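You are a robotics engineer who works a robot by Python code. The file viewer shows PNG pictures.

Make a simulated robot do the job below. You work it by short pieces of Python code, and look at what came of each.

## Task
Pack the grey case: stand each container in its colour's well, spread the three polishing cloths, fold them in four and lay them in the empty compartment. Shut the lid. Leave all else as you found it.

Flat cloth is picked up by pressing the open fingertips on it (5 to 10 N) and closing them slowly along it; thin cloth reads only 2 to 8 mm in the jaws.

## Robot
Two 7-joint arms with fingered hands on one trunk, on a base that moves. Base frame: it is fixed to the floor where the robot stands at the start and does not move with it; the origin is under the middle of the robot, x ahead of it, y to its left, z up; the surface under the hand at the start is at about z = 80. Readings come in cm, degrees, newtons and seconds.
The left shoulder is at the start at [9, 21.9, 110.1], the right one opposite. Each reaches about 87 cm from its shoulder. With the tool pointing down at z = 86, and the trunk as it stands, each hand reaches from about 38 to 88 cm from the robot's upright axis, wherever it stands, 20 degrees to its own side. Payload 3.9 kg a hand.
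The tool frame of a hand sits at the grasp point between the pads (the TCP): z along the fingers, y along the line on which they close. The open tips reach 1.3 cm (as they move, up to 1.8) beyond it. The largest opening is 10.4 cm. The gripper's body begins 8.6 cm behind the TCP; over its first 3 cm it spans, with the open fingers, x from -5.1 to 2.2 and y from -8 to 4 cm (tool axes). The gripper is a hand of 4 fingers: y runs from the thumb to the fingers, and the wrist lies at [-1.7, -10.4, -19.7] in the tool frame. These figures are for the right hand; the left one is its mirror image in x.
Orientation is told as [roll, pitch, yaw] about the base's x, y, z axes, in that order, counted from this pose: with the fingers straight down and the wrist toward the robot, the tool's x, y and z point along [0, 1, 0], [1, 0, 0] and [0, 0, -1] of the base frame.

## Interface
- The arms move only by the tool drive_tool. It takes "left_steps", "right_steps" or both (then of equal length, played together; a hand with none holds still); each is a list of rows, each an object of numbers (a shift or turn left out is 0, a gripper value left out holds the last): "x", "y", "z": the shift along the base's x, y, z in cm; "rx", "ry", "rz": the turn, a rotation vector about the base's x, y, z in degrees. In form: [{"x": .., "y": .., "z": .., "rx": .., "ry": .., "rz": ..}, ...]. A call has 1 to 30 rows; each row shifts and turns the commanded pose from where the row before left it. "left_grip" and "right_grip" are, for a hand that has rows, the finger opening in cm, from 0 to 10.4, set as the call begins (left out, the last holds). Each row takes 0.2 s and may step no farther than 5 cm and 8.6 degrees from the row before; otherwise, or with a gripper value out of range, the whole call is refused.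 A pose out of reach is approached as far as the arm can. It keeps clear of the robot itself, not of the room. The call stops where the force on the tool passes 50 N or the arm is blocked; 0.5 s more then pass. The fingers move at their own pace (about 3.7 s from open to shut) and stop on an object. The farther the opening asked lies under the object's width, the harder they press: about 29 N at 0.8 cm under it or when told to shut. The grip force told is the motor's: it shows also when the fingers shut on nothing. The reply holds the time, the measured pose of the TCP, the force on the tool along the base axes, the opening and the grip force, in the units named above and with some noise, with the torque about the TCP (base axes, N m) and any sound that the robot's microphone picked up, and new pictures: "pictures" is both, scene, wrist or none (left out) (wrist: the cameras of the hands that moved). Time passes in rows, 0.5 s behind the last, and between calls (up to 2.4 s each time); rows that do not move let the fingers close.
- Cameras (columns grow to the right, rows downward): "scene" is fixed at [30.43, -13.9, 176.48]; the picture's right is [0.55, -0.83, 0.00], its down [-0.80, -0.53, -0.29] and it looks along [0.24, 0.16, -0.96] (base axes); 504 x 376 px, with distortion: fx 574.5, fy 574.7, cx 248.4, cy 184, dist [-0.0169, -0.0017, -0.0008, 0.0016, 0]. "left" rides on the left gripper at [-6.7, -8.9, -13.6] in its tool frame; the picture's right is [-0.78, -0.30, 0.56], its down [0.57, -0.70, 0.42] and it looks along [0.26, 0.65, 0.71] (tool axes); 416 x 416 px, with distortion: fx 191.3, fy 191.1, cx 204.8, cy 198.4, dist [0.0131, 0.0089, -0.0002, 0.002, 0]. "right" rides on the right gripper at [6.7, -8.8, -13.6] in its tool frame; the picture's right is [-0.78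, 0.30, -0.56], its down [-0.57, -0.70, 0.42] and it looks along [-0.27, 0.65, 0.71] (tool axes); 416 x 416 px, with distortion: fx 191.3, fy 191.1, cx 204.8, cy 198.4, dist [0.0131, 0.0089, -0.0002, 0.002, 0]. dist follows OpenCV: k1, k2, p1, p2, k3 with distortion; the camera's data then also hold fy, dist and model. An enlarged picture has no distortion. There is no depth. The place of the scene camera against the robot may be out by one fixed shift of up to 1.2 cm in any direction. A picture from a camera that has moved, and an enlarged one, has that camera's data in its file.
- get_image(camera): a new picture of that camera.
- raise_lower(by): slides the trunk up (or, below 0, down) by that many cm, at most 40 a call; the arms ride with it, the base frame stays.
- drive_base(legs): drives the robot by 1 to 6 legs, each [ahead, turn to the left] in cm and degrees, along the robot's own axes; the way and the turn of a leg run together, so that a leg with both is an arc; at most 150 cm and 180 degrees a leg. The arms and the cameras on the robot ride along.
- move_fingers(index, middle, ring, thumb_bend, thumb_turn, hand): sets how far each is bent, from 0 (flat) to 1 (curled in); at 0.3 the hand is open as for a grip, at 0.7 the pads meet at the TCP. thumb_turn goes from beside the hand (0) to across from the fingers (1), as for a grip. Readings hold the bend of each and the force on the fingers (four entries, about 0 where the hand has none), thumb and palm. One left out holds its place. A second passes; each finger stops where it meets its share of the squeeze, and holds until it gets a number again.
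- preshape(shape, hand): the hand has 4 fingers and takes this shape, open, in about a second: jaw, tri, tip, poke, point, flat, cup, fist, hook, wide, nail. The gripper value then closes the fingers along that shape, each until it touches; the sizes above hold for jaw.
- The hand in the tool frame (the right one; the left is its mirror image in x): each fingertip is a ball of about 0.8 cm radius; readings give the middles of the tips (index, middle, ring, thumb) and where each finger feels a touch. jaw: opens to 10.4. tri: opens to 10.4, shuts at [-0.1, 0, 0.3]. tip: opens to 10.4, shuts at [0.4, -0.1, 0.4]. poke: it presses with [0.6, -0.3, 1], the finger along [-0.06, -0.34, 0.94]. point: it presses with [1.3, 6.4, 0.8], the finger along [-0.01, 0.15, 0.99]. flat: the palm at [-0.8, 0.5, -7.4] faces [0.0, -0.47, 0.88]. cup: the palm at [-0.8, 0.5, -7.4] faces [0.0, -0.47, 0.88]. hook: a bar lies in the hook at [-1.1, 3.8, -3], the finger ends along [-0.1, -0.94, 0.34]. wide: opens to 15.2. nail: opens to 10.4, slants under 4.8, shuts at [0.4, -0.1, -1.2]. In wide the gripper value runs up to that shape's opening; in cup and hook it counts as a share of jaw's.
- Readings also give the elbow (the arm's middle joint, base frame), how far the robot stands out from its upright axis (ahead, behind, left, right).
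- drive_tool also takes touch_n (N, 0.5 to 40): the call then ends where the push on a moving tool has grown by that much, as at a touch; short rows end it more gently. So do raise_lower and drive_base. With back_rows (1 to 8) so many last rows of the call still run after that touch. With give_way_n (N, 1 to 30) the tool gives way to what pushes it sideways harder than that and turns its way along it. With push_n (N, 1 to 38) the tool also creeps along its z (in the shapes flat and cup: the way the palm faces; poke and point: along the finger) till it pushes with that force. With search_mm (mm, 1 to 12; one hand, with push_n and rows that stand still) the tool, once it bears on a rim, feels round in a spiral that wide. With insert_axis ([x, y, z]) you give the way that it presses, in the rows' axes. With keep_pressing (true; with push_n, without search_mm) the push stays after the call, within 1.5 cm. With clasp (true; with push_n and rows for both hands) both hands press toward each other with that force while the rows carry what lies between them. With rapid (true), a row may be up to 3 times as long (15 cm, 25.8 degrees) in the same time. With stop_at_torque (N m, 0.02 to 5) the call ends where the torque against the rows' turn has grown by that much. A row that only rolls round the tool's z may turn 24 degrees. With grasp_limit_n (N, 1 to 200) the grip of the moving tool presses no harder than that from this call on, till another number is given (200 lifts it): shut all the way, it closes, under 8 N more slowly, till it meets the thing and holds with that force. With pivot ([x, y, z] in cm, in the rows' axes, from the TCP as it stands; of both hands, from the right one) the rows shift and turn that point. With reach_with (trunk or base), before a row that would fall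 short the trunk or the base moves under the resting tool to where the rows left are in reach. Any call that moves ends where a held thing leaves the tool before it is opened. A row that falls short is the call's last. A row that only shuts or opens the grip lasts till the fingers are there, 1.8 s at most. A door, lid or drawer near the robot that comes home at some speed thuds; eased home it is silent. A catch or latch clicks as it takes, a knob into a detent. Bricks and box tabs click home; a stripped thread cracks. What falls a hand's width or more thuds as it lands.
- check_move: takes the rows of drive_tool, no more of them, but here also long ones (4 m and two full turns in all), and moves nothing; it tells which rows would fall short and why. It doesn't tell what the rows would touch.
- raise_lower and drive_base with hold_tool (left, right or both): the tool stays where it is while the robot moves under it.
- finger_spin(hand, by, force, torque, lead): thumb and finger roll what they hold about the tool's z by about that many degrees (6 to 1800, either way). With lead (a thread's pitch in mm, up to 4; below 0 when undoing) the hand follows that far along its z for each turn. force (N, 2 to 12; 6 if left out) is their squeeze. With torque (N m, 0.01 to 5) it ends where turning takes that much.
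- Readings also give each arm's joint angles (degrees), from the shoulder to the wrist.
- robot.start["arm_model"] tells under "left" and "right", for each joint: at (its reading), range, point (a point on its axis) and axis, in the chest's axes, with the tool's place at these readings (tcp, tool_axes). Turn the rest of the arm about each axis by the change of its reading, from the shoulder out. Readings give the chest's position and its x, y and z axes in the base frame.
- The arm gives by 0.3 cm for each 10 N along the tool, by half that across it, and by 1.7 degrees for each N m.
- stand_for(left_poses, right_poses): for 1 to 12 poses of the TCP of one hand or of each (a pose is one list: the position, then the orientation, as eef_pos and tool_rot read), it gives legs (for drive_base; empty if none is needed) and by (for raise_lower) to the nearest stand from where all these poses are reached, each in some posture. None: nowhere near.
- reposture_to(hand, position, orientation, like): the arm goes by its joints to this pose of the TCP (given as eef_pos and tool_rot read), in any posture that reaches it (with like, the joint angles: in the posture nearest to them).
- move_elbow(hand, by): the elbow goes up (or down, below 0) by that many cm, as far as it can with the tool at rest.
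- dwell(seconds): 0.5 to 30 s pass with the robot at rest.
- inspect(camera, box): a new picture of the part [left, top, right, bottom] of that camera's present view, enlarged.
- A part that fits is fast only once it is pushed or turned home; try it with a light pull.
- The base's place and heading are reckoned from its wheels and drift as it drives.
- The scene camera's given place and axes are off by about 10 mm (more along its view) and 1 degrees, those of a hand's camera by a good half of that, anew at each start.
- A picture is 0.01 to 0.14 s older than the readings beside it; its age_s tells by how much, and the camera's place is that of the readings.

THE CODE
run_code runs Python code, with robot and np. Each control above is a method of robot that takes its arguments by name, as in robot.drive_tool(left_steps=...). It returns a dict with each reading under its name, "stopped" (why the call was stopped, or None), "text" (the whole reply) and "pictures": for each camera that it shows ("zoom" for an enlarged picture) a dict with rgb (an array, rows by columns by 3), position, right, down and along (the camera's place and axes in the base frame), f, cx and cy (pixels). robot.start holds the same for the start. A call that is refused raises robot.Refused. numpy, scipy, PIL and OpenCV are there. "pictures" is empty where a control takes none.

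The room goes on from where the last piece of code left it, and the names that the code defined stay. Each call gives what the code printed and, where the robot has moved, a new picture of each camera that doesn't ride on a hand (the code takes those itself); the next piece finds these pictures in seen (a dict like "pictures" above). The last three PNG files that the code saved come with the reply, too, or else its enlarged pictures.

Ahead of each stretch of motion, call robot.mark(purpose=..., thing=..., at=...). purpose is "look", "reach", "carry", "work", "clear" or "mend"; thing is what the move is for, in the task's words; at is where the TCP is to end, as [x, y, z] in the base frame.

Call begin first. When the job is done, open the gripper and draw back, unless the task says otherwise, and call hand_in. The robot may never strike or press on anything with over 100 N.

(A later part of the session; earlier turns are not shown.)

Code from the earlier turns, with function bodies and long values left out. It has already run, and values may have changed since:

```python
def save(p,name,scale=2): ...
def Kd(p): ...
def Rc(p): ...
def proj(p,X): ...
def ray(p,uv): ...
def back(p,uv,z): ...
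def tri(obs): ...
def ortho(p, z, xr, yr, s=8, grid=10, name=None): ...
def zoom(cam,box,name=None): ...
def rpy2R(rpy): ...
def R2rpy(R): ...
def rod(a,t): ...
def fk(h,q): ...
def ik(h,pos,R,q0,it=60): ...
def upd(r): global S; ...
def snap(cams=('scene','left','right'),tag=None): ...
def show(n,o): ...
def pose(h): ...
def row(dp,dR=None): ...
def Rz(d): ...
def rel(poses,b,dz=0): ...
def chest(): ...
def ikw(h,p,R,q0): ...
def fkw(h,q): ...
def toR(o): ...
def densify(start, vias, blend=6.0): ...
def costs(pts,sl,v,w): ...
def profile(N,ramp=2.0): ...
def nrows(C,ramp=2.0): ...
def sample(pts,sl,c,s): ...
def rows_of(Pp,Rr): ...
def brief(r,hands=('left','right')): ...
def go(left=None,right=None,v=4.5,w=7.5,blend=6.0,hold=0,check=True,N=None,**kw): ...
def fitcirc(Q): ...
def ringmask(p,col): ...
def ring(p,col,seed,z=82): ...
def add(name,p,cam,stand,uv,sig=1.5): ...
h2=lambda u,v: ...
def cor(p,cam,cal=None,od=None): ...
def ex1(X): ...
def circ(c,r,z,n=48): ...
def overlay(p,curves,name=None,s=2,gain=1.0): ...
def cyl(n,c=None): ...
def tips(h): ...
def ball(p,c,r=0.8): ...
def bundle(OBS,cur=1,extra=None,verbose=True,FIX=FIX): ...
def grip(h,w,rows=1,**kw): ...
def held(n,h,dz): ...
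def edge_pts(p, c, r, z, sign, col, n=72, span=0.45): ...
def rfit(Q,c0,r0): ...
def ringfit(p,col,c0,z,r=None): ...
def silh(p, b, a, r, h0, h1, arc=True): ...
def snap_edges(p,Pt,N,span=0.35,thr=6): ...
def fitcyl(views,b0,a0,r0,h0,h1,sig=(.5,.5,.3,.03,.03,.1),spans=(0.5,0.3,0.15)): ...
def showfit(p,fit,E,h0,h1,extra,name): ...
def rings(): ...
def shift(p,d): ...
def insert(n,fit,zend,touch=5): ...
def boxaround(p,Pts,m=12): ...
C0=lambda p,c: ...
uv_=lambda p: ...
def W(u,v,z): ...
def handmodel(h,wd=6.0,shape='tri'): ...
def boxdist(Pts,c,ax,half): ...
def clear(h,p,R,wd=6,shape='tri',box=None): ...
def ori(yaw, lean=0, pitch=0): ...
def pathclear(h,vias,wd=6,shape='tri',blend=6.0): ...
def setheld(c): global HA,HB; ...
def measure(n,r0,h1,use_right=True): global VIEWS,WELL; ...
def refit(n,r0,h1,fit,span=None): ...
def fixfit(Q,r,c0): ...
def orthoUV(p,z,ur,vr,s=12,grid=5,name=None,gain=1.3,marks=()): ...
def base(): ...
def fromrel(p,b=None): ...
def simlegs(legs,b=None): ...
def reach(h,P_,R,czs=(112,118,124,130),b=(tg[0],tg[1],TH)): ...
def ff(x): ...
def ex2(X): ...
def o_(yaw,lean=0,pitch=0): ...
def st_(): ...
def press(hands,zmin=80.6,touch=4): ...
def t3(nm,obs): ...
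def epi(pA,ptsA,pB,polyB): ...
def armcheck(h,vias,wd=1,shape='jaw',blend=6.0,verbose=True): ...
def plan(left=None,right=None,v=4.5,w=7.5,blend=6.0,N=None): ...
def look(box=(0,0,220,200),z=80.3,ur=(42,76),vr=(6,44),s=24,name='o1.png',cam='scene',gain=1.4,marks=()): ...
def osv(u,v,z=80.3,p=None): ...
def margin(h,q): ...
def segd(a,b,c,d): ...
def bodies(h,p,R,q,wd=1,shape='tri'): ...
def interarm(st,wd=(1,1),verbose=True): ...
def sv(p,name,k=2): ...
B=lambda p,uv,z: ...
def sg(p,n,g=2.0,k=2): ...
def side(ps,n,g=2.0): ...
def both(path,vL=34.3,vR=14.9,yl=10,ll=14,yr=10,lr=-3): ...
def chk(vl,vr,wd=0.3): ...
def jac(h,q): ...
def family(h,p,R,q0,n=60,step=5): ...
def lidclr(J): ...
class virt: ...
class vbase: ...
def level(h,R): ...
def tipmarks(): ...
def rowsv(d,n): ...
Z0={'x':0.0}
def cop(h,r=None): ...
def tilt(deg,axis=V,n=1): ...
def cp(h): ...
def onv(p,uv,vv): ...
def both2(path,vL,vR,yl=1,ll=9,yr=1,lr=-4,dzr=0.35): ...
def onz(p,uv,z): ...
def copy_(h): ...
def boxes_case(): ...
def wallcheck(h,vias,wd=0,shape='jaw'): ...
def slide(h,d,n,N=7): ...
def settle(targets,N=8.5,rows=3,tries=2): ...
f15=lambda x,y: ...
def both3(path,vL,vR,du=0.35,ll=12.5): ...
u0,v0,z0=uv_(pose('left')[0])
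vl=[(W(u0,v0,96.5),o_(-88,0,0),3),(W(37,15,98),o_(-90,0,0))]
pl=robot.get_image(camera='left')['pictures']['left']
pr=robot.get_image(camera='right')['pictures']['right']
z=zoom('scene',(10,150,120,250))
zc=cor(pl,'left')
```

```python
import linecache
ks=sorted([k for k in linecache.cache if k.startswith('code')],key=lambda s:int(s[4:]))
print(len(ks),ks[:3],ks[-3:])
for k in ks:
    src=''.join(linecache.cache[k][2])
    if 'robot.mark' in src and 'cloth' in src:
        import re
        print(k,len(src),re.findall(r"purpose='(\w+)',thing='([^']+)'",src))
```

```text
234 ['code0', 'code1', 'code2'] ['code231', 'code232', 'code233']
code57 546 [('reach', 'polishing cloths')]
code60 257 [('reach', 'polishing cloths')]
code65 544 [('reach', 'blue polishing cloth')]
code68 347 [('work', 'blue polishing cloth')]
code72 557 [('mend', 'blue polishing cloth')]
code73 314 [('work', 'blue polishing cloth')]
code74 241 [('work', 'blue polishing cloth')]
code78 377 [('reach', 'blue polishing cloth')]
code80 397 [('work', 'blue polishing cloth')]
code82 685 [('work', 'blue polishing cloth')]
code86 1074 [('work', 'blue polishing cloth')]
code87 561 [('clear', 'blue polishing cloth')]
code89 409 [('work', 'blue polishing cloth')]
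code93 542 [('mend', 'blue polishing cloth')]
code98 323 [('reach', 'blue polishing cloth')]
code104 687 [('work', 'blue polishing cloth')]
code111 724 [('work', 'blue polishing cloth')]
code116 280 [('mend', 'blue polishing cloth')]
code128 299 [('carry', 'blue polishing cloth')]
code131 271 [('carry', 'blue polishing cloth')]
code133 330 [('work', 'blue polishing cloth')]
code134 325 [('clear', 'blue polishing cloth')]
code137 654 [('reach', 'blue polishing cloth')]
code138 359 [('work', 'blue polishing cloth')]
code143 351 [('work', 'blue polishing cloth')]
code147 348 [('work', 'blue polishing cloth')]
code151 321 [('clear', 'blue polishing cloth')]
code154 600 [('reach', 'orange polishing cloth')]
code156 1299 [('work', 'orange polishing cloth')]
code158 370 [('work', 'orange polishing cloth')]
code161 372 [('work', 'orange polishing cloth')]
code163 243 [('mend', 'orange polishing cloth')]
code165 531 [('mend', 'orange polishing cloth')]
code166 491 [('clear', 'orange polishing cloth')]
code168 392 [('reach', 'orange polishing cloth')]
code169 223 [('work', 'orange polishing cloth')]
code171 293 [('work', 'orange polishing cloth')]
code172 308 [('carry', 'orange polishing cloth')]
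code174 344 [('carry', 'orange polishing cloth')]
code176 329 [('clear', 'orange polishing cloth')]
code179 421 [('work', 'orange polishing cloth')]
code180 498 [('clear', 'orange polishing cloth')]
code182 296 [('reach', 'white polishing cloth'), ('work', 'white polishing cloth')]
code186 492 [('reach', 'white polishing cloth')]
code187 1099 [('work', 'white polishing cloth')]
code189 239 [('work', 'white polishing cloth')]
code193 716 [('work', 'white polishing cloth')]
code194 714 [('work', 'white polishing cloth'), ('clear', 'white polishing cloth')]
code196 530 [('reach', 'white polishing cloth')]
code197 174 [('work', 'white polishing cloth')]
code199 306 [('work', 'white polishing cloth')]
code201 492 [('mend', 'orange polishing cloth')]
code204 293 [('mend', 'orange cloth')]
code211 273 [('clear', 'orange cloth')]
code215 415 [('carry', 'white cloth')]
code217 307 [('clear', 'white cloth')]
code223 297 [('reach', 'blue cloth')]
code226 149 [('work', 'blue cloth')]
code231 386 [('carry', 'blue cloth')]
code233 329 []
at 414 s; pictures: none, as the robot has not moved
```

```python
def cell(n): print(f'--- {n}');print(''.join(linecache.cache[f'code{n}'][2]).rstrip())
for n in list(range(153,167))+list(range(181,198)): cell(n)
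```

```text
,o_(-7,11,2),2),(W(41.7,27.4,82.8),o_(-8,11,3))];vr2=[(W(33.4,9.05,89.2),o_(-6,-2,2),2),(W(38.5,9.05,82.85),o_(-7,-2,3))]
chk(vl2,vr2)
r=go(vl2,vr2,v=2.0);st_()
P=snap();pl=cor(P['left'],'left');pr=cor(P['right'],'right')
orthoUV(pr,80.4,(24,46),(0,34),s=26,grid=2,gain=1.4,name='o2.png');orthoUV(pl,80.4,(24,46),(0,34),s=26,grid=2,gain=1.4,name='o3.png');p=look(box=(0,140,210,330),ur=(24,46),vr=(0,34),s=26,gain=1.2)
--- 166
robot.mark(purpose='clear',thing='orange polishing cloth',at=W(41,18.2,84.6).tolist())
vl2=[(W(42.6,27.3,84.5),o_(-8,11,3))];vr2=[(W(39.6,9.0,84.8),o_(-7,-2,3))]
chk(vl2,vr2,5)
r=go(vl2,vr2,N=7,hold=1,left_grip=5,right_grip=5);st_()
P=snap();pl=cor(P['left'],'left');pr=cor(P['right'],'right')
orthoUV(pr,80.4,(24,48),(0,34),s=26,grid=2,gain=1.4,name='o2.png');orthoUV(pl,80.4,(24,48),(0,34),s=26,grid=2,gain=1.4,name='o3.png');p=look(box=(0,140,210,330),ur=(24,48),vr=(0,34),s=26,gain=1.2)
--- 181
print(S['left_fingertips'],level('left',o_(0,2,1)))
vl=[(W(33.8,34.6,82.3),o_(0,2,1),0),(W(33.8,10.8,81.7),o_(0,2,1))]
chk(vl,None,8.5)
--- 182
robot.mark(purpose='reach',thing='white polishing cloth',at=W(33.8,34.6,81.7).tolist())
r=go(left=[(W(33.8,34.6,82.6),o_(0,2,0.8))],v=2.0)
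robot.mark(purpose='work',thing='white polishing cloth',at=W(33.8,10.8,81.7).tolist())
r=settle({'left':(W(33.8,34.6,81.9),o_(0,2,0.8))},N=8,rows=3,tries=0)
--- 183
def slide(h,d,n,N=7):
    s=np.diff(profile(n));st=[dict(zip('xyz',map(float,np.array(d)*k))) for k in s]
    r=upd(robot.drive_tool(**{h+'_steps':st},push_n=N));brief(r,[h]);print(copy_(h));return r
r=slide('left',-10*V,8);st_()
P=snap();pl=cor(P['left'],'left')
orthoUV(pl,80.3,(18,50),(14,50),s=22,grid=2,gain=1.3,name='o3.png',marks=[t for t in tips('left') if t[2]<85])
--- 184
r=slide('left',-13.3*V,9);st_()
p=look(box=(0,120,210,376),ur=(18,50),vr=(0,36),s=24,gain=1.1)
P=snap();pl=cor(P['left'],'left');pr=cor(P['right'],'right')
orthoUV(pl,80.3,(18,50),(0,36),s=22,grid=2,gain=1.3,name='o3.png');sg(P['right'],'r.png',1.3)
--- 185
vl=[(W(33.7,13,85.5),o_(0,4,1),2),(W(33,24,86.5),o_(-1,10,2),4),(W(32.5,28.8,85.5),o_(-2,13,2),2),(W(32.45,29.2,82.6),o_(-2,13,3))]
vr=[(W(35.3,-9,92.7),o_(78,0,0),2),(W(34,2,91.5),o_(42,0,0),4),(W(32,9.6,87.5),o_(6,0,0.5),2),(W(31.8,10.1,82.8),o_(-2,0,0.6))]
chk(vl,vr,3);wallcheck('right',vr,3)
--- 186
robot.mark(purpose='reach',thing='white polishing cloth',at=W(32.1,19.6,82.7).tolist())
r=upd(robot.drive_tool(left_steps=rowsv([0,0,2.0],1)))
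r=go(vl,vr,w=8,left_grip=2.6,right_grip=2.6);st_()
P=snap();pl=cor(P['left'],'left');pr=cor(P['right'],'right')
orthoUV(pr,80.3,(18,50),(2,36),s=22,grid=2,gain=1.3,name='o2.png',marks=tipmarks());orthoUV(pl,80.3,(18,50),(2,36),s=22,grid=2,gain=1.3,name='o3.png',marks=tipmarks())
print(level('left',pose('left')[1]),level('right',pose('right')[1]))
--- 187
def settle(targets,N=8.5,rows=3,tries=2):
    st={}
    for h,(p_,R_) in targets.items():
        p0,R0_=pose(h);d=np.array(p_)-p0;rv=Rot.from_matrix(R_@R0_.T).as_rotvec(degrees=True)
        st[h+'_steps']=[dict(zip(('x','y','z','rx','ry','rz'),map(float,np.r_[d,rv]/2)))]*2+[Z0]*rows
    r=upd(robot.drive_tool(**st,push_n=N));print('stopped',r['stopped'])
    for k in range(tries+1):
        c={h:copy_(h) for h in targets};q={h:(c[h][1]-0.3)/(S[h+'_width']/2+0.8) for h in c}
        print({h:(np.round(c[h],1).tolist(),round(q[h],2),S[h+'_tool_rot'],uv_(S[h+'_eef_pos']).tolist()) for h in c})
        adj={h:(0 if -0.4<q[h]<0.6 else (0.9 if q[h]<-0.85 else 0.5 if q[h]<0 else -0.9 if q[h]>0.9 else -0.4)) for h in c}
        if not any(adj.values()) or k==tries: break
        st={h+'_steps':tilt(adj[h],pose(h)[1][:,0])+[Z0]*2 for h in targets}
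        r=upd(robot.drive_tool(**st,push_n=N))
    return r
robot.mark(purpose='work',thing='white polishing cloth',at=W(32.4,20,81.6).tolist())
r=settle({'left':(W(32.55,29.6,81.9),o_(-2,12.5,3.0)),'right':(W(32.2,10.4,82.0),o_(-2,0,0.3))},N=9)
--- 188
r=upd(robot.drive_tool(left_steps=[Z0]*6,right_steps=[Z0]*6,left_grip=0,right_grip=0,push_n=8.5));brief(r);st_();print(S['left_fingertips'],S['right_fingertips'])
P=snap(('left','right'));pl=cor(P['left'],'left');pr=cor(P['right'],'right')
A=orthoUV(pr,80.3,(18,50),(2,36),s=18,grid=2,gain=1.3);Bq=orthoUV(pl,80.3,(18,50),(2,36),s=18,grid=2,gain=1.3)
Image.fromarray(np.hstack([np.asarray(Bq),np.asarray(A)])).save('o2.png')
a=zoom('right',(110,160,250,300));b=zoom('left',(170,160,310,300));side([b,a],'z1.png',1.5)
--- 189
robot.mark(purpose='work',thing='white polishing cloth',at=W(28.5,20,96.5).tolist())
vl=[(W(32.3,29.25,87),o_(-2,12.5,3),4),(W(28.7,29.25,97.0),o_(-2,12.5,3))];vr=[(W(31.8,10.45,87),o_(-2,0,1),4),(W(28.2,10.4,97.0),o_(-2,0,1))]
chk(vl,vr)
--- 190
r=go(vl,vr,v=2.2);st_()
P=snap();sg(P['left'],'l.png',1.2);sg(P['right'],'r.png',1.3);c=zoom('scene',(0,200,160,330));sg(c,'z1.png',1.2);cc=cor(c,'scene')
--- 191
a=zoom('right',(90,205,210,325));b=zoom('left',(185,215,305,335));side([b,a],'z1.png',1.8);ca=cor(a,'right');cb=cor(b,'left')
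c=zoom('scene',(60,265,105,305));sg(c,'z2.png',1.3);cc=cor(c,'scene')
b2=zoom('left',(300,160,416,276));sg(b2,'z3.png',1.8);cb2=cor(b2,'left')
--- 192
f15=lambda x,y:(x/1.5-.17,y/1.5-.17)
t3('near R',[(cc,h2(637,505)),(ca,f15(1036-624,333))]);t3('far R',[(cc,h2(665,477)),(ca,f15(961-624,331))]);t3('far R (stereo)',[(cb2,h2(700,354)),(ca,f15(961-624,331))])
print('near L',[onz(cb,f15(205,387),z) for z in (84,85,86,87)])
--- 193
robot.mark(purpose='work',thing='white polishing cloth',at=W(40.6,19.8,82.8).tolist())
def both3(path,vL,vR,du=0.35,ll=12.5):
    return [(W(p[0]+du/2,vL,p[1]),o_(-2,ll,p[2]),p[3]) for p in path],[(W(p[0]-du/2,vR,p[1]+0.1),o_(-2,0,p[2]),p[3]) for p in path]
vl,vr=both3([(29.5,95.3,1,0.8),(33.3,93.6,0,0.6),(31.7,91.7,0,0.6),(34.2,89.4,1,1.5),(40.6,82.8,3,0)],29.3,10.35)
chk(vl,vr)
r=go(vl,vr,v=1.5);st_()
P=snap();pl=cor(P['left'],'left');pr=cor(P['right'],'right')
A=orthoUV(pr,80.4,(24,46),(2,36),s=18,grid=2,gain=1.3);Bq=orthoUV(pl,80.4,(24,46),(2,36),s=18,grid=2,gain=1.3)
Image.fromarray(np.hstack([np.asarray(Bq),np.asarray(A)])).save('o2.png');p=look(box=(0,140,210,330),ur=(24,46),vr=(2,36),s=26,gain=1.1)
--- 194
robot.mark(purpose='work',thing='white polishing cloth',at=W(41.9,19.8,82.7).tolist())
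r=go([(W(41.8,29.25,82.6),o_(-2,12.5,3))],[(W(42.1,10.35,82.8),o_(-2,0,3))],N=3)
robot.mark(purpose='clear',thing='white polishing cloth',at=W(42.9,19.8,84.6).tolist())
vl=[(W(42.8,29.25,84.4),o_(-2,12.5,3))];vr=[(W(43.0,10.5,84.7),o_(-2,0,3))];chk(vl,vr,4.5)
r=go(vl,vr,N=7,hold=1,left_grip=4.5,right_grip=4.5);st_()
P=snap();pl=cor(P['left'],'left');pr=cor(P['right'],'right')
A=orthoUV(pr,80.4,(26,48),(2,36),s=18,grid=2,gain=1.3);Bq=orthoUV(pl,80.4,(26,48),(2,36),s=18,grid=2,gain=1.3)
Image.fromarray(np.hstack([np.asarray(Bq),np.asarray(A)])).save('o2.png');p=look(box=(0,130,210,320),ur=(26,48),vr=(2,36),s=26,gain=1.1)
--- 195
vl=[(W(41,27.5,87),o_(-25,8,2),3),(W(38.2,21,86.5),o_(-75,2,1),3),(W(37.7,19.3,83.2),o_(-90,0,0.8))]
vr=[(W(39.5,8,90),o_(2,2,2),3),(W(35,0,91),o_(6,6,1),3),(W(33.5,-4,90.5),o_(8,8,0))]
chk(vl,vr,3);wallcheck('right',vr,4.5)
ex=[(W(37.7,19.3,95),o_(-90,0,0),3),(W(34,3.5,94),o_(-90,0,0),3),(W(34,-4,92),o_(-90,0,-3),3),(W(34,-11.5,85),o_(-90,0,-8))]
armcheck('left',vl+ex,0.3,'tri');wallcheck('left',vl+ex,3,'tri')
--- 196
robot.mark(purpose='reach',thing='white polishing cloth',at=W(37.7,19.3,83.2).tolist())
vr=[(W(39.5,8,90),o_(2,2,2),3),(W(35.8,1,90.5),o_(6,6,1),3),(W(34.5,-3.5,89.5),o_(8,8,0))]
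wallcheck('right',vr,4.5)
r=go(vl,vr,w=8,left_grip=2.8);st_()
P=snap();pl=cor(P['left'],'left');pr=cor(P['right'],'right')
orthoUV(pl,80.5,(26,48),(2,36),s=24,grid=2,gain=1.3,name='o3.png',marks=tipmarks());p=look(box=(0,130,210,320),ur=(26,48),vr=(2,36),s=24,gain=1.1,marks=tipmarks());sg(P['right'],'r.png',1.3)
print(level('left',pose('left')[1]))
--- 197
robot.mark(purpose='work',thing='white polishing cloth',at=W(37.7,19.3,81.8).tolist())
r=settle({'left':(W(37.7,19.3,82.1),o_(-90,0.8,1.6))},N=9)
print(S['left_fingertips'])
at 414 s; pictures: none, as the robot has not moved
```

```python
with vbase(-10,6):
    st_()
    vl=[(W(38,20,103),o_(-90,0,0),3),(W(44,22,101),o_(-90,0,0),1),(W(38,22,93),o_(-90,0,0),3),(W(30,22,82.6),o_(-90,0,0))]
    armcheck('left',vl,0.3,'tri')
```

```text
L [ 27.54  11.64 103.93] elbow [ 13.73  50.35 114.31] | R [ 27.66 -54.1  100.04] elbow [ 12.28 -39.09 138.61] chest 128.0
left {'side_elbow': (4.7, [28.0, 12.0, 104.0]), 'table': (2.2, [31.0, 22.0, 83.0])} ikerr 0.03 q [41, 46, -62, 97, 93, -61, -66] elbow [  1.  45. 114.]
at 414 s; pictures: none, as the robot has not moved
```

```python
robot.mark(purpose='mend',thing='blue cloth',at=W(30,22,82.6).round(1).tolist())
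r=upd(robot.raise_lower(by=6));print(r['stopped'])
r=upd(robot.drive_base(legs=[[-10,0]]));print(r['stopped'],base());st_()
r=go(left=[(W(36,19,103.5),o_(-90,0,0),4),(W(44,22,102.5),o_(-90,0,0))],v=2.5,hold=2);st_()
pl=robot.get_image(camera='left')['pictures']['left']
z=zoom('left',(170,190,330,350));sg(z,'a.png',2.6)
z=zoom('scene',(0,70,120,190));sg(z,'b.png',1.5)
```

```text
None
None [-10.11  -2.4   30.1 ]
L [ 27.93  11.73 103.89] elbow [  4.71  47.01 120.49] | R [ 28.08 -53.99 100.03] elbow [  3.14 -42.43 144.59] chest 128.1
t 420.0 stopped: None
  left [39.29, 29.44, 102.56] [0.0, 0.1, -79.6] F [-0.7, -0.1, -0.8] w 0.0 g 29.0 ff [0.0, 0.1, 0.0, 0.1, 0.1, 0.1] q [65, 36, -53, 78, 104, -80, -62]
  > left joints allow a turn about the tool's z of: [70.0, -210.0]
  > stops so far: 2
L [ 43.88  22.02 102.56] elbow [ 11.58  41.7  121.81] | R [ 27.99 -53.98 100.07] elbow [  3.23 -42.44 144.71] chest 128.1
at 421 s; pictures: scene, a.png, b.png
```

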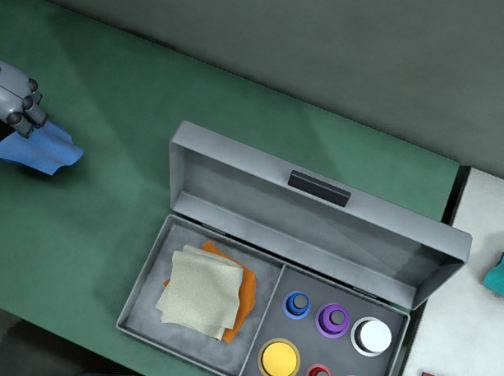

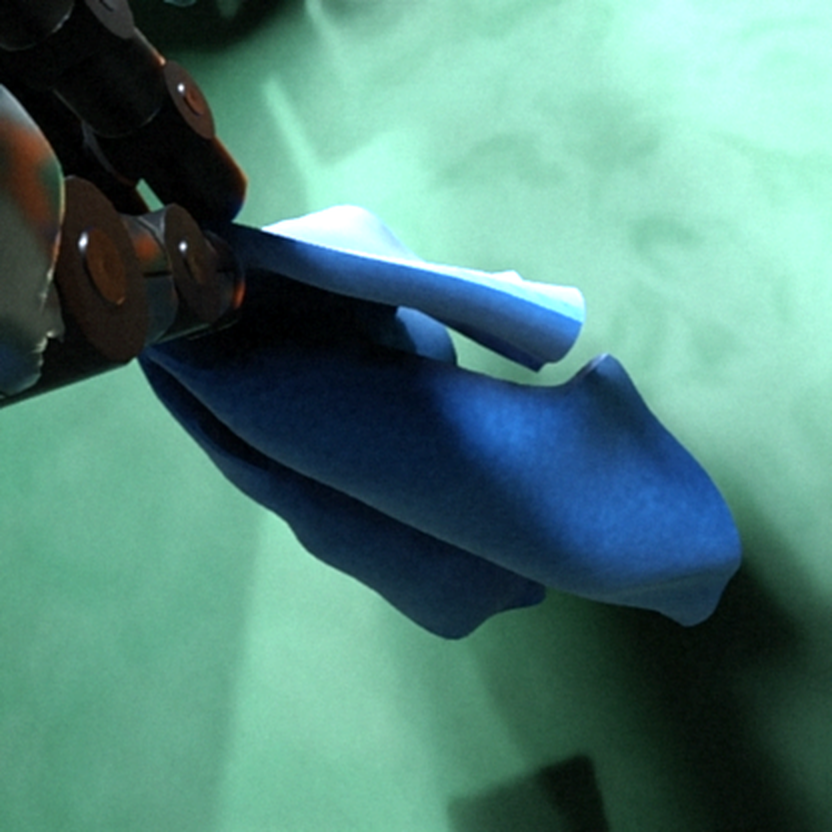

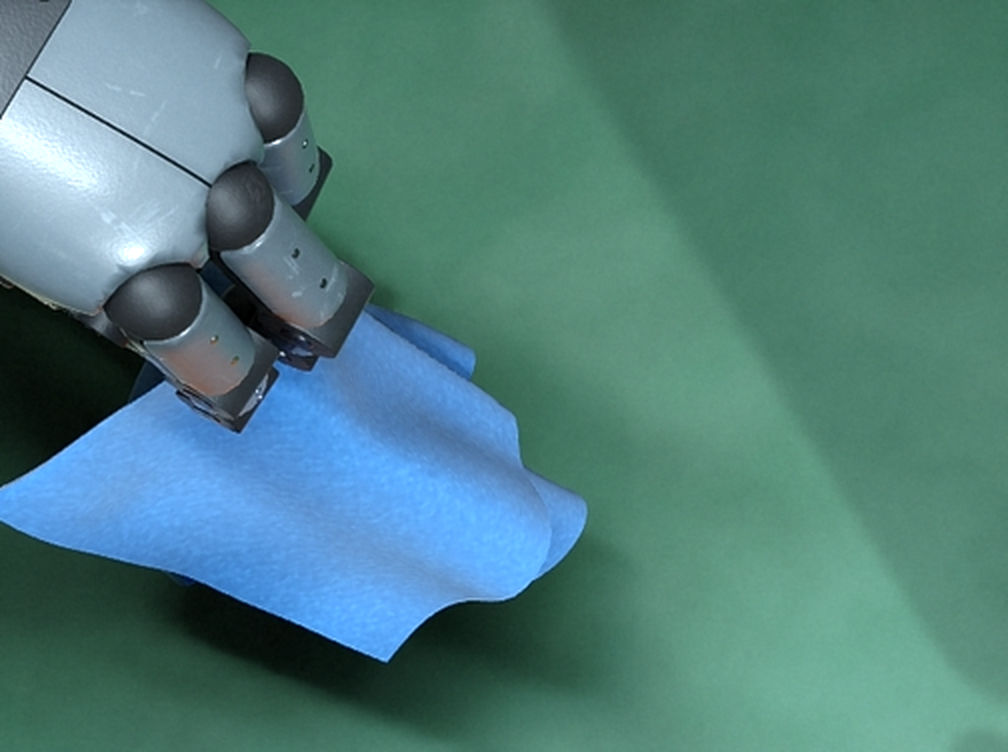

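```python
vl=[(W(43.5,22,100.5),o_(-90,0,0),1),(W(34,22,94.5),o_(-90,0,0),3),(W(31.5,22,89),o_(-90,0,0))]
chk(vl,None,0.3)
r=go(left=vl,v=2.2,hold=1);st_()
pl=robot.get_image(camera='left')['pictures']['left'];sg(pl,'a.png',2.0)
look(box=(0,100,210,330),ur=(20,56),vr=(4,40),s=24,gain=1.4)
```

```text
left {'side_elbow': (4.9, [32.0, 22.0, 89.0]), 'table': (7.8, [32.0, 22.0, 89.0])} ikerr 0.02 q [44, 49, -59, 103, 95, -65, -61] elbow [  2.  47. 116.]
rows 6 interarm 67.6
every row is in reach
t 424.3 stopped: None
  left [27.08, 27.22, 88.93] [0.0, -0.1, -80.1] F [-0.5, -0.3, -0.4] w 0.0 g 29.0 ff [0.0, 0.0, 0.0, 0.0, 0.0, 0.0] q [44, 49, -59, 103, 95, -65, -62]
  > left joints allow a turn about the tool's z of: [150.0, -170.0]
  > stops so far: 2
L [31.47 21.99 88.93] elbow [  1.71  46.64 115.81] | R [ 28.01 -53.98 100.05] elbow [  3.13 -42.44 144.6 ] chest 128.1
at 425 s; pictures: scene, a.png, o1.png
```

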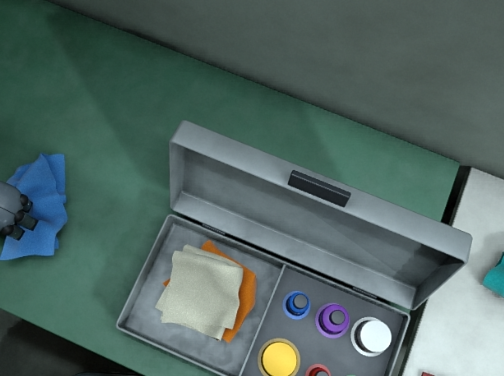

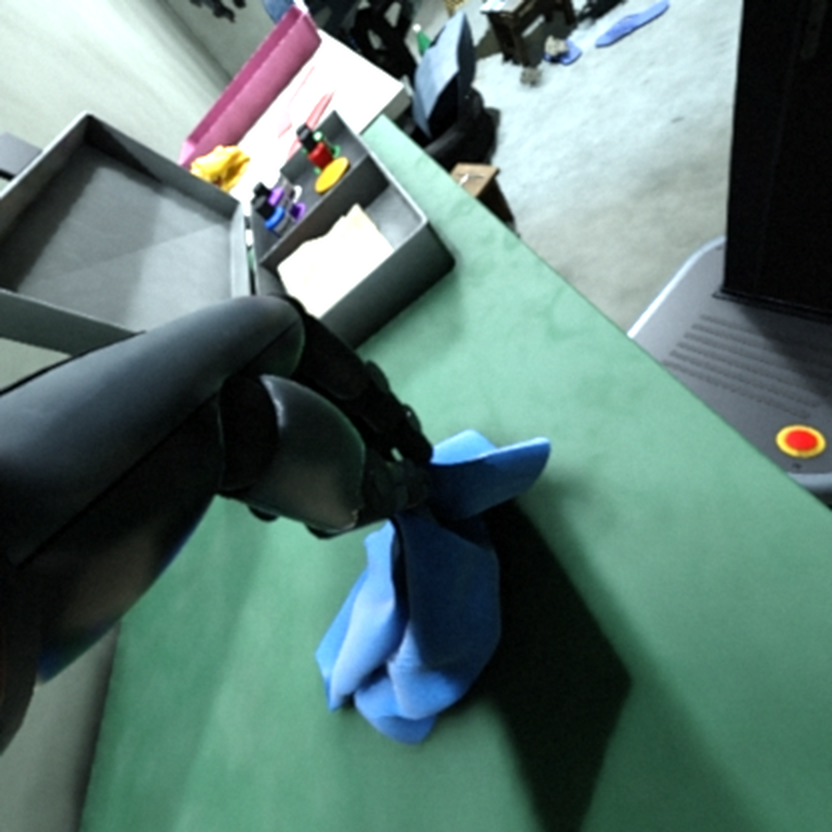

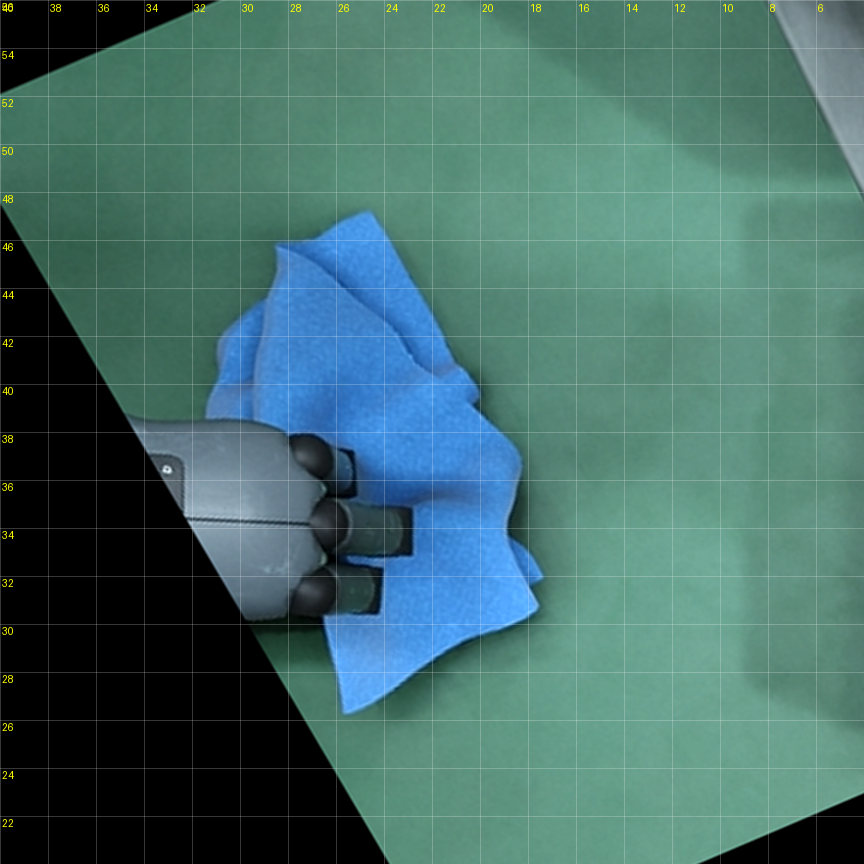

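```python
vl=[(W(29.5,22,85.5),o_(-90,0,0))]
chk(vl,None,4)
vl2=[(W(28,25,93),o_(-75,5,0),3),(W(27,33,97),o_(-20,25,0),5),(W(27,35,98),o_(15,40,0),3),(W(27,36,98),o_(40,62,0))]
vr2=[(W(32,-32,98),o_(55,0,0),5),(W(32,-12,96),o_(65,0,0),5),(W(35,6,94),o_(45,0,0),5),(W(41,19,90),o_(28,0,0))]
chk(vl2,vr2,4);wallcheck('right',vr2,5)
```

```text
left {'side_elbow': (4.9, [31.0, 22.0, 89.0]), 'table': (4.4, [30.0, 22.0, 86.0])} ikerr 0.0 q [41, 49, -61, 104, 92, -62, -63] elbow [  0.  47. 115.]
rows 2 interarm 67.9
every row is in reach
left {'side_hand': (6.5, [27.0, 34.0, 98.0]), 'side_elbow': (-0.6, [27.0, 33.0, 97.0]), 'table': (7.7, [31.0, 22.0, 89.0])} ikerr 0.02 q [-25, 57, -15, 128, 32, -13, 82] elbow [-27.  42. 113.]
right {'lid_hand': (6.4, [35.0, 3.0, 94.0]), 'case': (7.0, [35.0, 5.0, 94.0])} ikerr 17.62 q [-63, 144, 39, 132, 23, -30, 116] elbow [ 25. -31. 142.]
rows 29 interarm 12.7
right hand would fall short: row 25, 26, 27, 28, 29 (row 25: joint 5, 7 at its end (1 is at the shoulder); short by 1.4 cm and 2.0 degrees; another posture of the arm reaches the last pose; with reach_with the robot looks for a place from which the rows are in reach)
{'left': (7.0, [35.2, 5.7, 93.8]), 'front': (10.3, [34.3, 1.8, 94.5]), 'rear': (8.4, [34.7, 3.8, 94.2]), 'div': (9.4, [32.0, -14.9, 96.3]), 'cont': (6.6, [32.0, -17.0, 96.5])}
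at 425 s; pictures: scene
```

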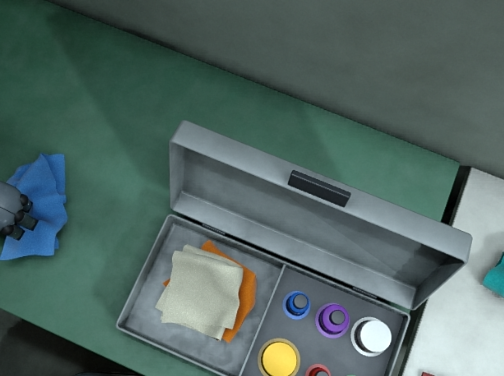

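```python
for vr2 in ([(W(30,-40,94),o_(50,0,0),5),(W(33,-16,93),o_(55,0,0),5),(W(35,4,92),o_(40,0,0),5),(W(41,19,90),o_(28,0,0))],
            [(W(31,-44,94),o_(60,0,0),5),(W(34,-16,93),o_(75,0,0),5),(W(35,4,92),o_(50,0,0),5),(W(41,19,90),o_(28,0,0))]):
    chk(None,vr2,4);wallcheck('right',vr2,5)
for P,R in ((W(28,30,98),o_(60,62,0)),(W(26,26,98),o_(80,62,0)),(W(30,32,98),o_(30,62,0)),(W(32,33,97),o_(0,60,0)),(W(32,33,97),o_(0,20,0))):
    vl2=[(W(29,24,93),o_(-70,0,0),3),(W(30,29,96),o_(-15,8,0),5),(P,R)]
    chk(vl2,None,4)
```

```text
right {'lid_hand': (5.2, [35.0, 3.0, 92.0]), 'case': (4.9, [35.0, 4.0, 92.0])} ikerr 0.03 q [89, 40, -119, 109, 29, -51, 114] elbow [ 34. -17. 131.]
rows 19 interarm -0.7
every row is in reach
{'left': (4.9, [35.3, 3.7, 91.9]), 'front': (8.4, [32.9, -16.8, 93.0]), 'rear': (6.1, [35.3, 3.7, 91.9]), 'div': (6.1, [33.0, -15.8, 93.0]), 'cont': (3.2, [32.8, -17.9, 93.1])}
right {'lid_hand': (5.3, [35.0, 3.0, 92.0]), 'case': (4.8, [35.0, 4.0, 92.0])} ikerr 8.61 q [7, 2, -5, 99, -161, 67, 169] elbow [ 10. -17. 100.]
rows 20 interarm -0.7
right hand would fall short: row 17, 18, 19, 20 (row 17: joint 5, 7 at its end (1 is at the shoulder); short by 1.2 cm and 2.0 degrees; another posture of the arm reaches the last pose; with reach_with the robot looks for a place from which the rows are in reach)
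{'left': (4.9, [35.6, 4.7, 91.8]), 'front': (9.3, [34.9, 0.7, 92.2]), 'rear': (6.2, [35.0, 1.7, 92.1]), 'div': (6.1, [33.9, -15.8, 93.0]), 'cont': (3.1, [33.9, -16.8, 93.0])}
left {'side_elbow': (0.6, [30.0, 27.0, 95.0]), 'table': (7.7, [31.0, 22.0, 89.0])} ikerr 0.02 q [-32, 16, -23, 131, -15, -30, 92] elbow [-27.  24. 103.]
rows 24 interarm 67.9
every row is in reach
left {'side_elbow': (0.6, [30.0, 27.0, 95.0]), 'table': (7.7, [31.0, 22.0, 89.0])} ikerr 0.03 q [-47, -7, -34, 125, -68, -27, 121] elbow [-27.  10. 106.]
rows 26 interarm 55.9
every row is in reach
left {'side_elbow': (0.6, [30.0, 27.0, 95.0]), 'table': (7.7, [31.0, 22.0, 89.0])} ikerr 0.02 q [-13, 60, -22, 127, 51, -15, 67] elbow [-22.  45. 113.]
rows 21 interarm 67.9
every row is in reach
left {'side_hand': (2.1, [32.0, 33.0, 97.0]), 'side_elbow': (0.3, [31.0, 31.0, 96.0]), 'table': (7.7, [31.0, 22.0, 89.0])} ikerr 0.03 q [16, 65, -29, 102, 126, -43, -3] elbow [-12.  50. 116.]
rows 19 interarm 67.9
every row is in reach
left {'side_elbow': (0.5, [32.0, 33.0, 97.0]), 'table': (7.7, [31.0, 22.0, 89.0])} ikerr 0.02 q [21, 72, -41, 125, 60, -42, 40] elbow [-12.  51. 120.]
rows 15 interarm 67.9
every row is in reach
at 425 s; pictures: scene
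```

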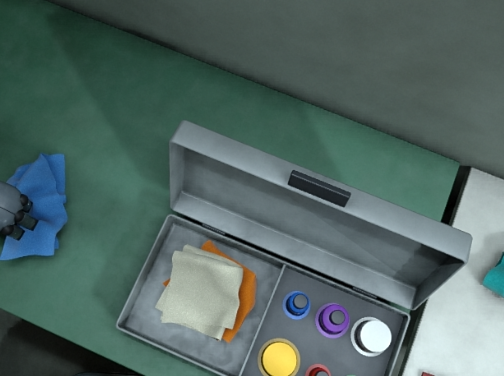

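```python
vr2=[(W(30,-40,94.5),o_(50,0,0),5),(W(33,-16,93.2),o_(55,0,0),5),(W(35,4,92),o_(40,0,0),5),(W(41,19,90),o_(28,0,0))]
for via,P,R in (((W(34,27,96),o_(-20,15,0),5),W(33,34,99),o_(30,55,0)),((W(35,26,95),o_(-15,25,0),5),W(33,34,99),o_(35,60,0)),((W(36,27,95),o_(-25,20,0),5),W(34,35,99),o_(30,50,0))):
    vl2=[(W(31,23,92),o_(-75,3,0),3),via,(P,R)]
    chk(vl2,vr2,4)
```

```text
left {'side_elbow': (0.8, [34.0, 29.0, 97.0]), 'table': (7.7, [31.0, 22.0, 89.0])} ikerr 0.03 q [-4, 62, -24, 124, 47, -23, 71] elbow [-19.  47. 113.]
right {'lid_hand': (5.2, [35.0, 3.0, 92.0]), 'case': (4.9, [35.0, 4.0, 92.0])} ikerr 0.03 q [88, 40, -118, 109, 29, -51, 114] elbow [ 34. -17. 131.]
rows 20 interarm 10.1
every row is in reach
left {'side_elbow': (1.0, [34.0, 28.0, 96.0]), 'table': (7.7, [31.0, 22.0, 89.0])} ikerr 0.03 q [-9, 54, -21, 124, 41, -22, 74] elbow [-21.  44. 110.]
right {'lid_hand': (5.2, [35.0, 3.0, 92.0]), 'case': (4.9, [35.0, 4.0, 92.0])} ikerr 0.03 q [88, 40, -118, 109, 29, -51, 114] elbow [ 34. -17. 131.]
rows 21 interarm 9.9
every row is in reach
left {'side_elbow': (0.7, [35.0, 31.0, 97.0]), 'table': (7.7, [31.0, 22.0, 89.0])} ikerr 0.03 q [1, 64, -27, 123, 45, -26, 74] elbow [-18.  48. 114.]
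right {'lid_hand': (5.2, [35.0, 3.0, 92.0]), 'case': (4.9, [35.0, 4.0, 92.0])} ikerr 0.03 q [88, 40, -118, 109, 29, -51, 114] elbow [ 34. -17. 131.]
rows 19 interarm 10.8
every row is in reach
at 425 s; pictures: scene
```

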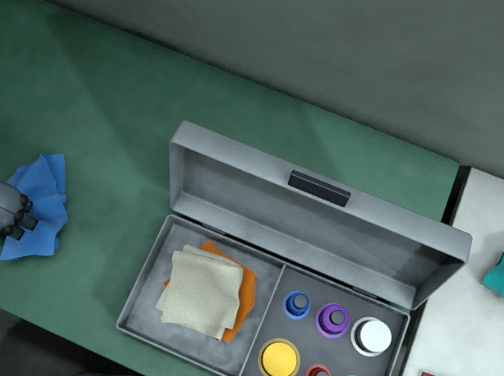

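```python
r=go(left=[(W(29.3,22,85.3),o_(-90,0,0))],N=3)
r=upd(robot.drive_tool(left_steps=[Z0]*3+rowsv([0,0,2.0],3),left_grip=4.4));brief(r,['left'])
r=upd(robot.preshape(shape='tri',hand='right'))
look(box=(0,100,210,330),ur=(20,56),vr=(4,40),s=24,gain=1.4,name='a.png')
vl2=[(W(30,22.5,92.5),o_(-78,3,0),3),(W(35,26,96),o_(-15,25,0),5),(W(33,34,99),o_(35,60,0))]
chk(vl2,vr2,4)
```

```text
t 425.6 stopped: None
  left [25.01, 26.86, 85.39] [0.0, 0.0, -79.5] F [-0.5, 0.2, -0.6] w 0.0 g 29.0 ff [0.0, 0.0, 0.1, 0.0, 0.0, 0.0] q [40, 50, -60, 104, 92, -62, -63]
  > left joints allow a turn about the tool's z of: [150.0, -180.0]
  > stops so far: 2
t 428.0 stopped: None
  left [25.01, 26.81, 87.33] [-0.1, 0.0, -79.5] F [-0.4, -0.4, -0.6] w 4.48 g 0.0 ff [0.0, 0.1, 0.0, 0.1, 0.1, 0.0] q [41, 51, -59, 106, 93, -63, -61]
  > left joints allow a turn about the tool's z of: [150.0, -180.0]
  > stops so far: 2
left {'side_elbow': (1.0, [34.0, 28.0, 97.0]), 'table': (6.1, [29.0, 22.0, 87.0])} ikerr 0.02 q [-9, 54, -21, 124, 41, -22, 74] elbow [-21.  44. 110.]
right {'lid_hand': (6.9, [36.0, 5.0, 92.0]), 'case': (4.9, [35.0, 4.0, 92.0])} ikerr 0.03 q [88, 40, -118, 109, 29, -51, 114] elbow [ 35. -17. 131.]
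rows 21 interarm 9.9
every row is in reach
at 429 s; pictures: scene, a.png
```

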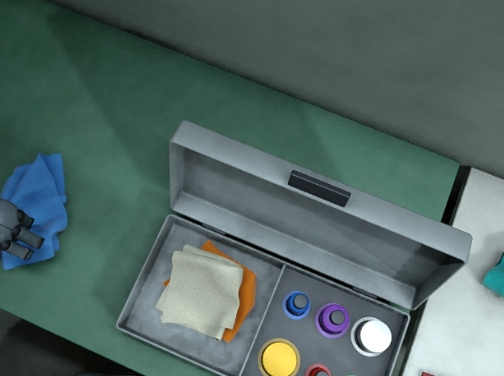

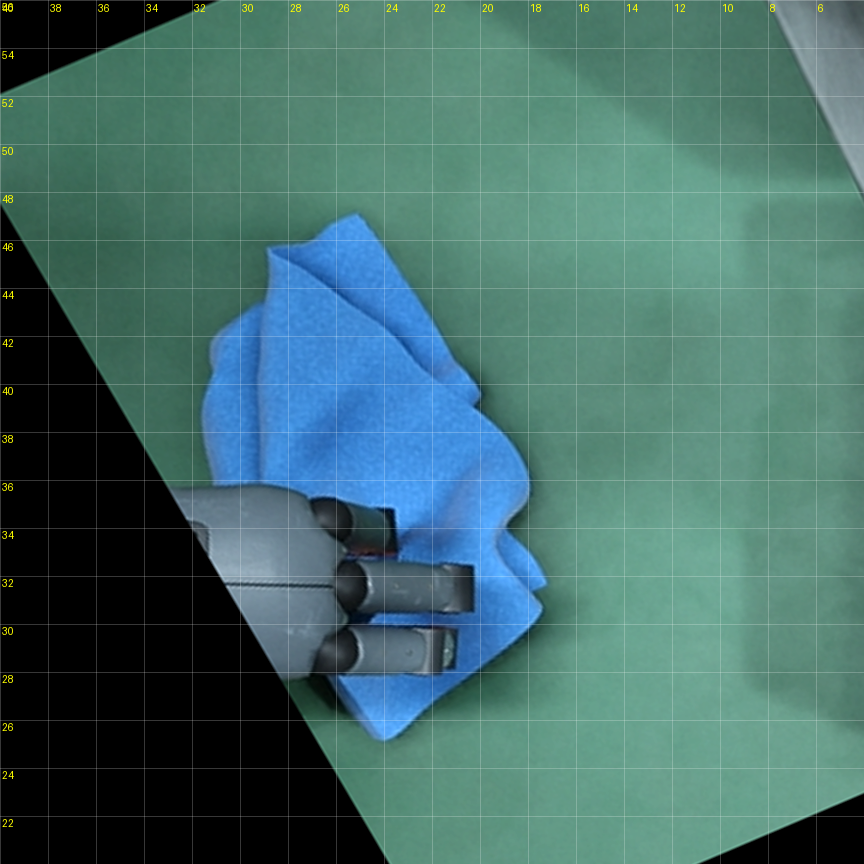

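```python
robot.mark(purpose='mend',thing='blue cloth',at=W(44,24,82).round(1).tolist())
vr2[-1]=(W(39,15,91),o_(30,0,0))
r=go(vl2,vr2,right_grip=4.0);st_()
P=snap();sg(P['left'],'a.png',1.6);sg(P['right'],'b.png',1.6)
look(box=(0,100,210,330),ur=(20,56),vr=(4,40),s=24,gain=1.4)
```

```text
t 433.7 stopped: None
  left [26.37, 39.24, 99.11] [-60.0, -0.2, 45.2] F [-0.4, -0.4, -0.8] w 4.48 g 0.1 ff [0.0, 0.1, 0.0, 0.0, 0.0, 0.1] q [-10, 53, -20, 124, 40, -22, 75]
  right [35.64, 21.68, 91.02] [-0.1, 0.2, 40.1] F [-0.1, -0.8, 0.3] w 3.99 g 0.1 ff [0.0, 0.1, 0.0, 0.0, 0.1, 0.0] q [83, 48, -114, 116, 25, -55, 110]
  > left joints allow a turn about the tool's z of: [360.0, -130.0]
  > right joints allow a turn about the tool's z of: [100.0, -280.0]
  > stops so far: 2
L [32.9  33.95 99.11] elbow [-20.9   43.68 110.  ] | R [38.92 15.03 91.02] elbow [ 34.32 -21.03 129.3 ] chest 128.2
at 434 s; pictures: scene, a.png, b.png, o1.png
```

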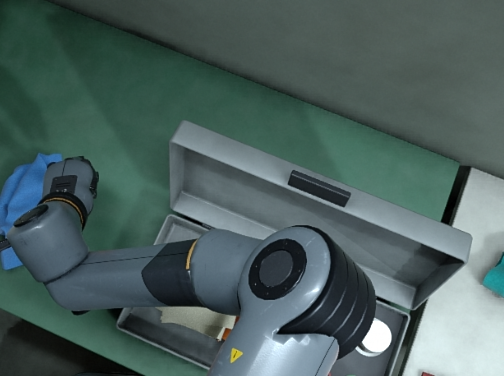

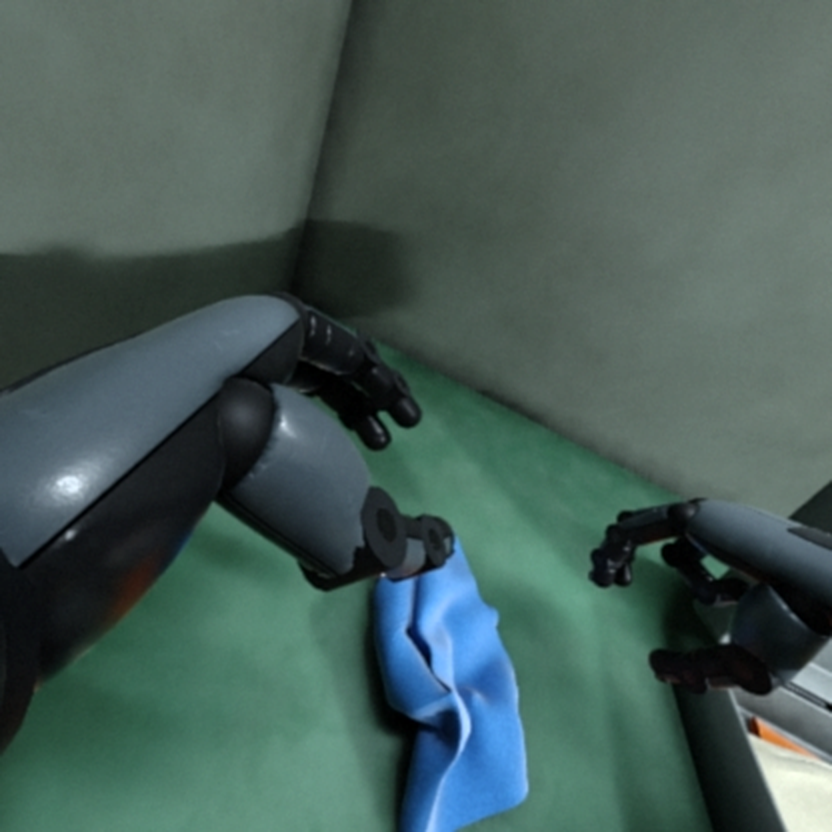

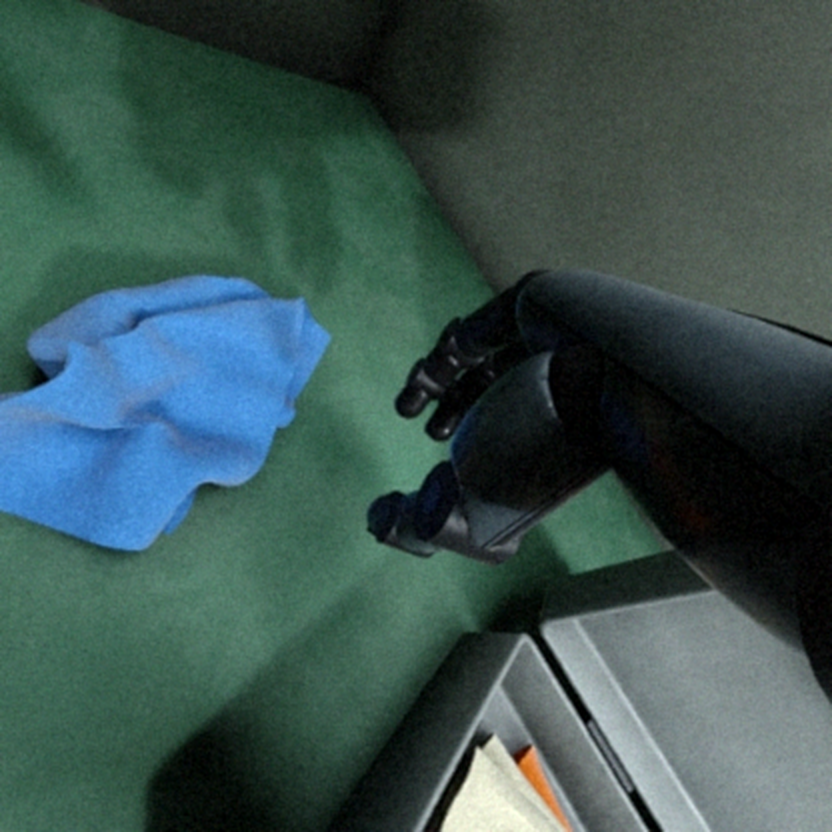

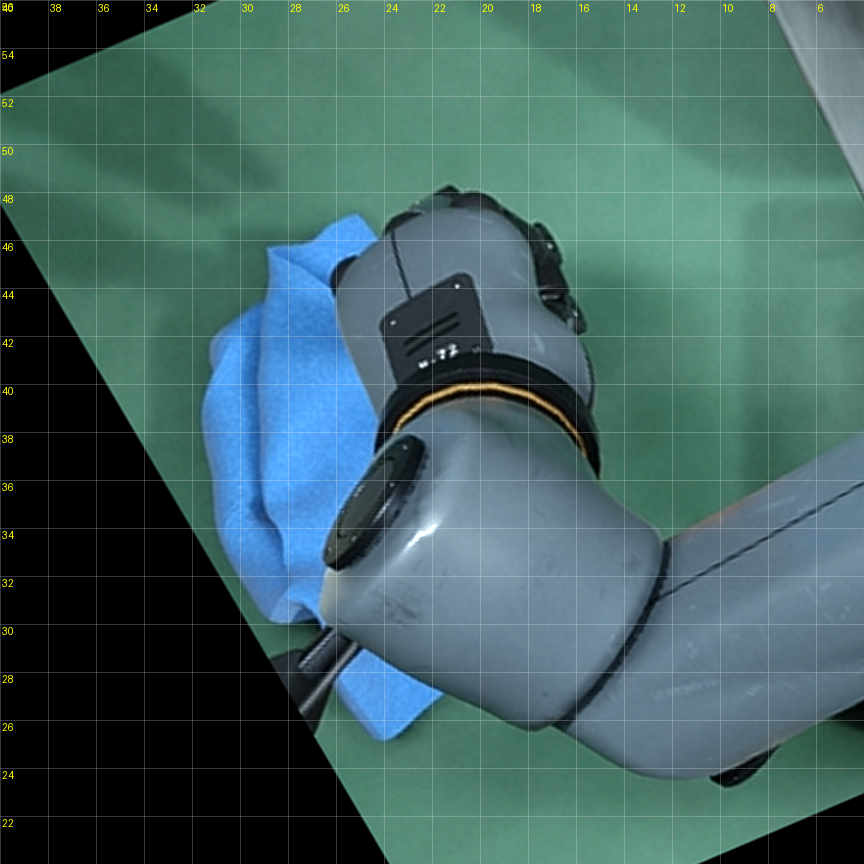

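```python
za=zoom('right',(110,130,200,220));sg(za,'a.png',2.0)
zb=zoom('right',(30,210,130,310));sg(zb,'b.png',2.0)
zs=zoom('scene',(25,140,85,185));sg(zs,'c.png',1.5)
```

```text
at 434 s; pictures: a.png, b.png, c.png
```

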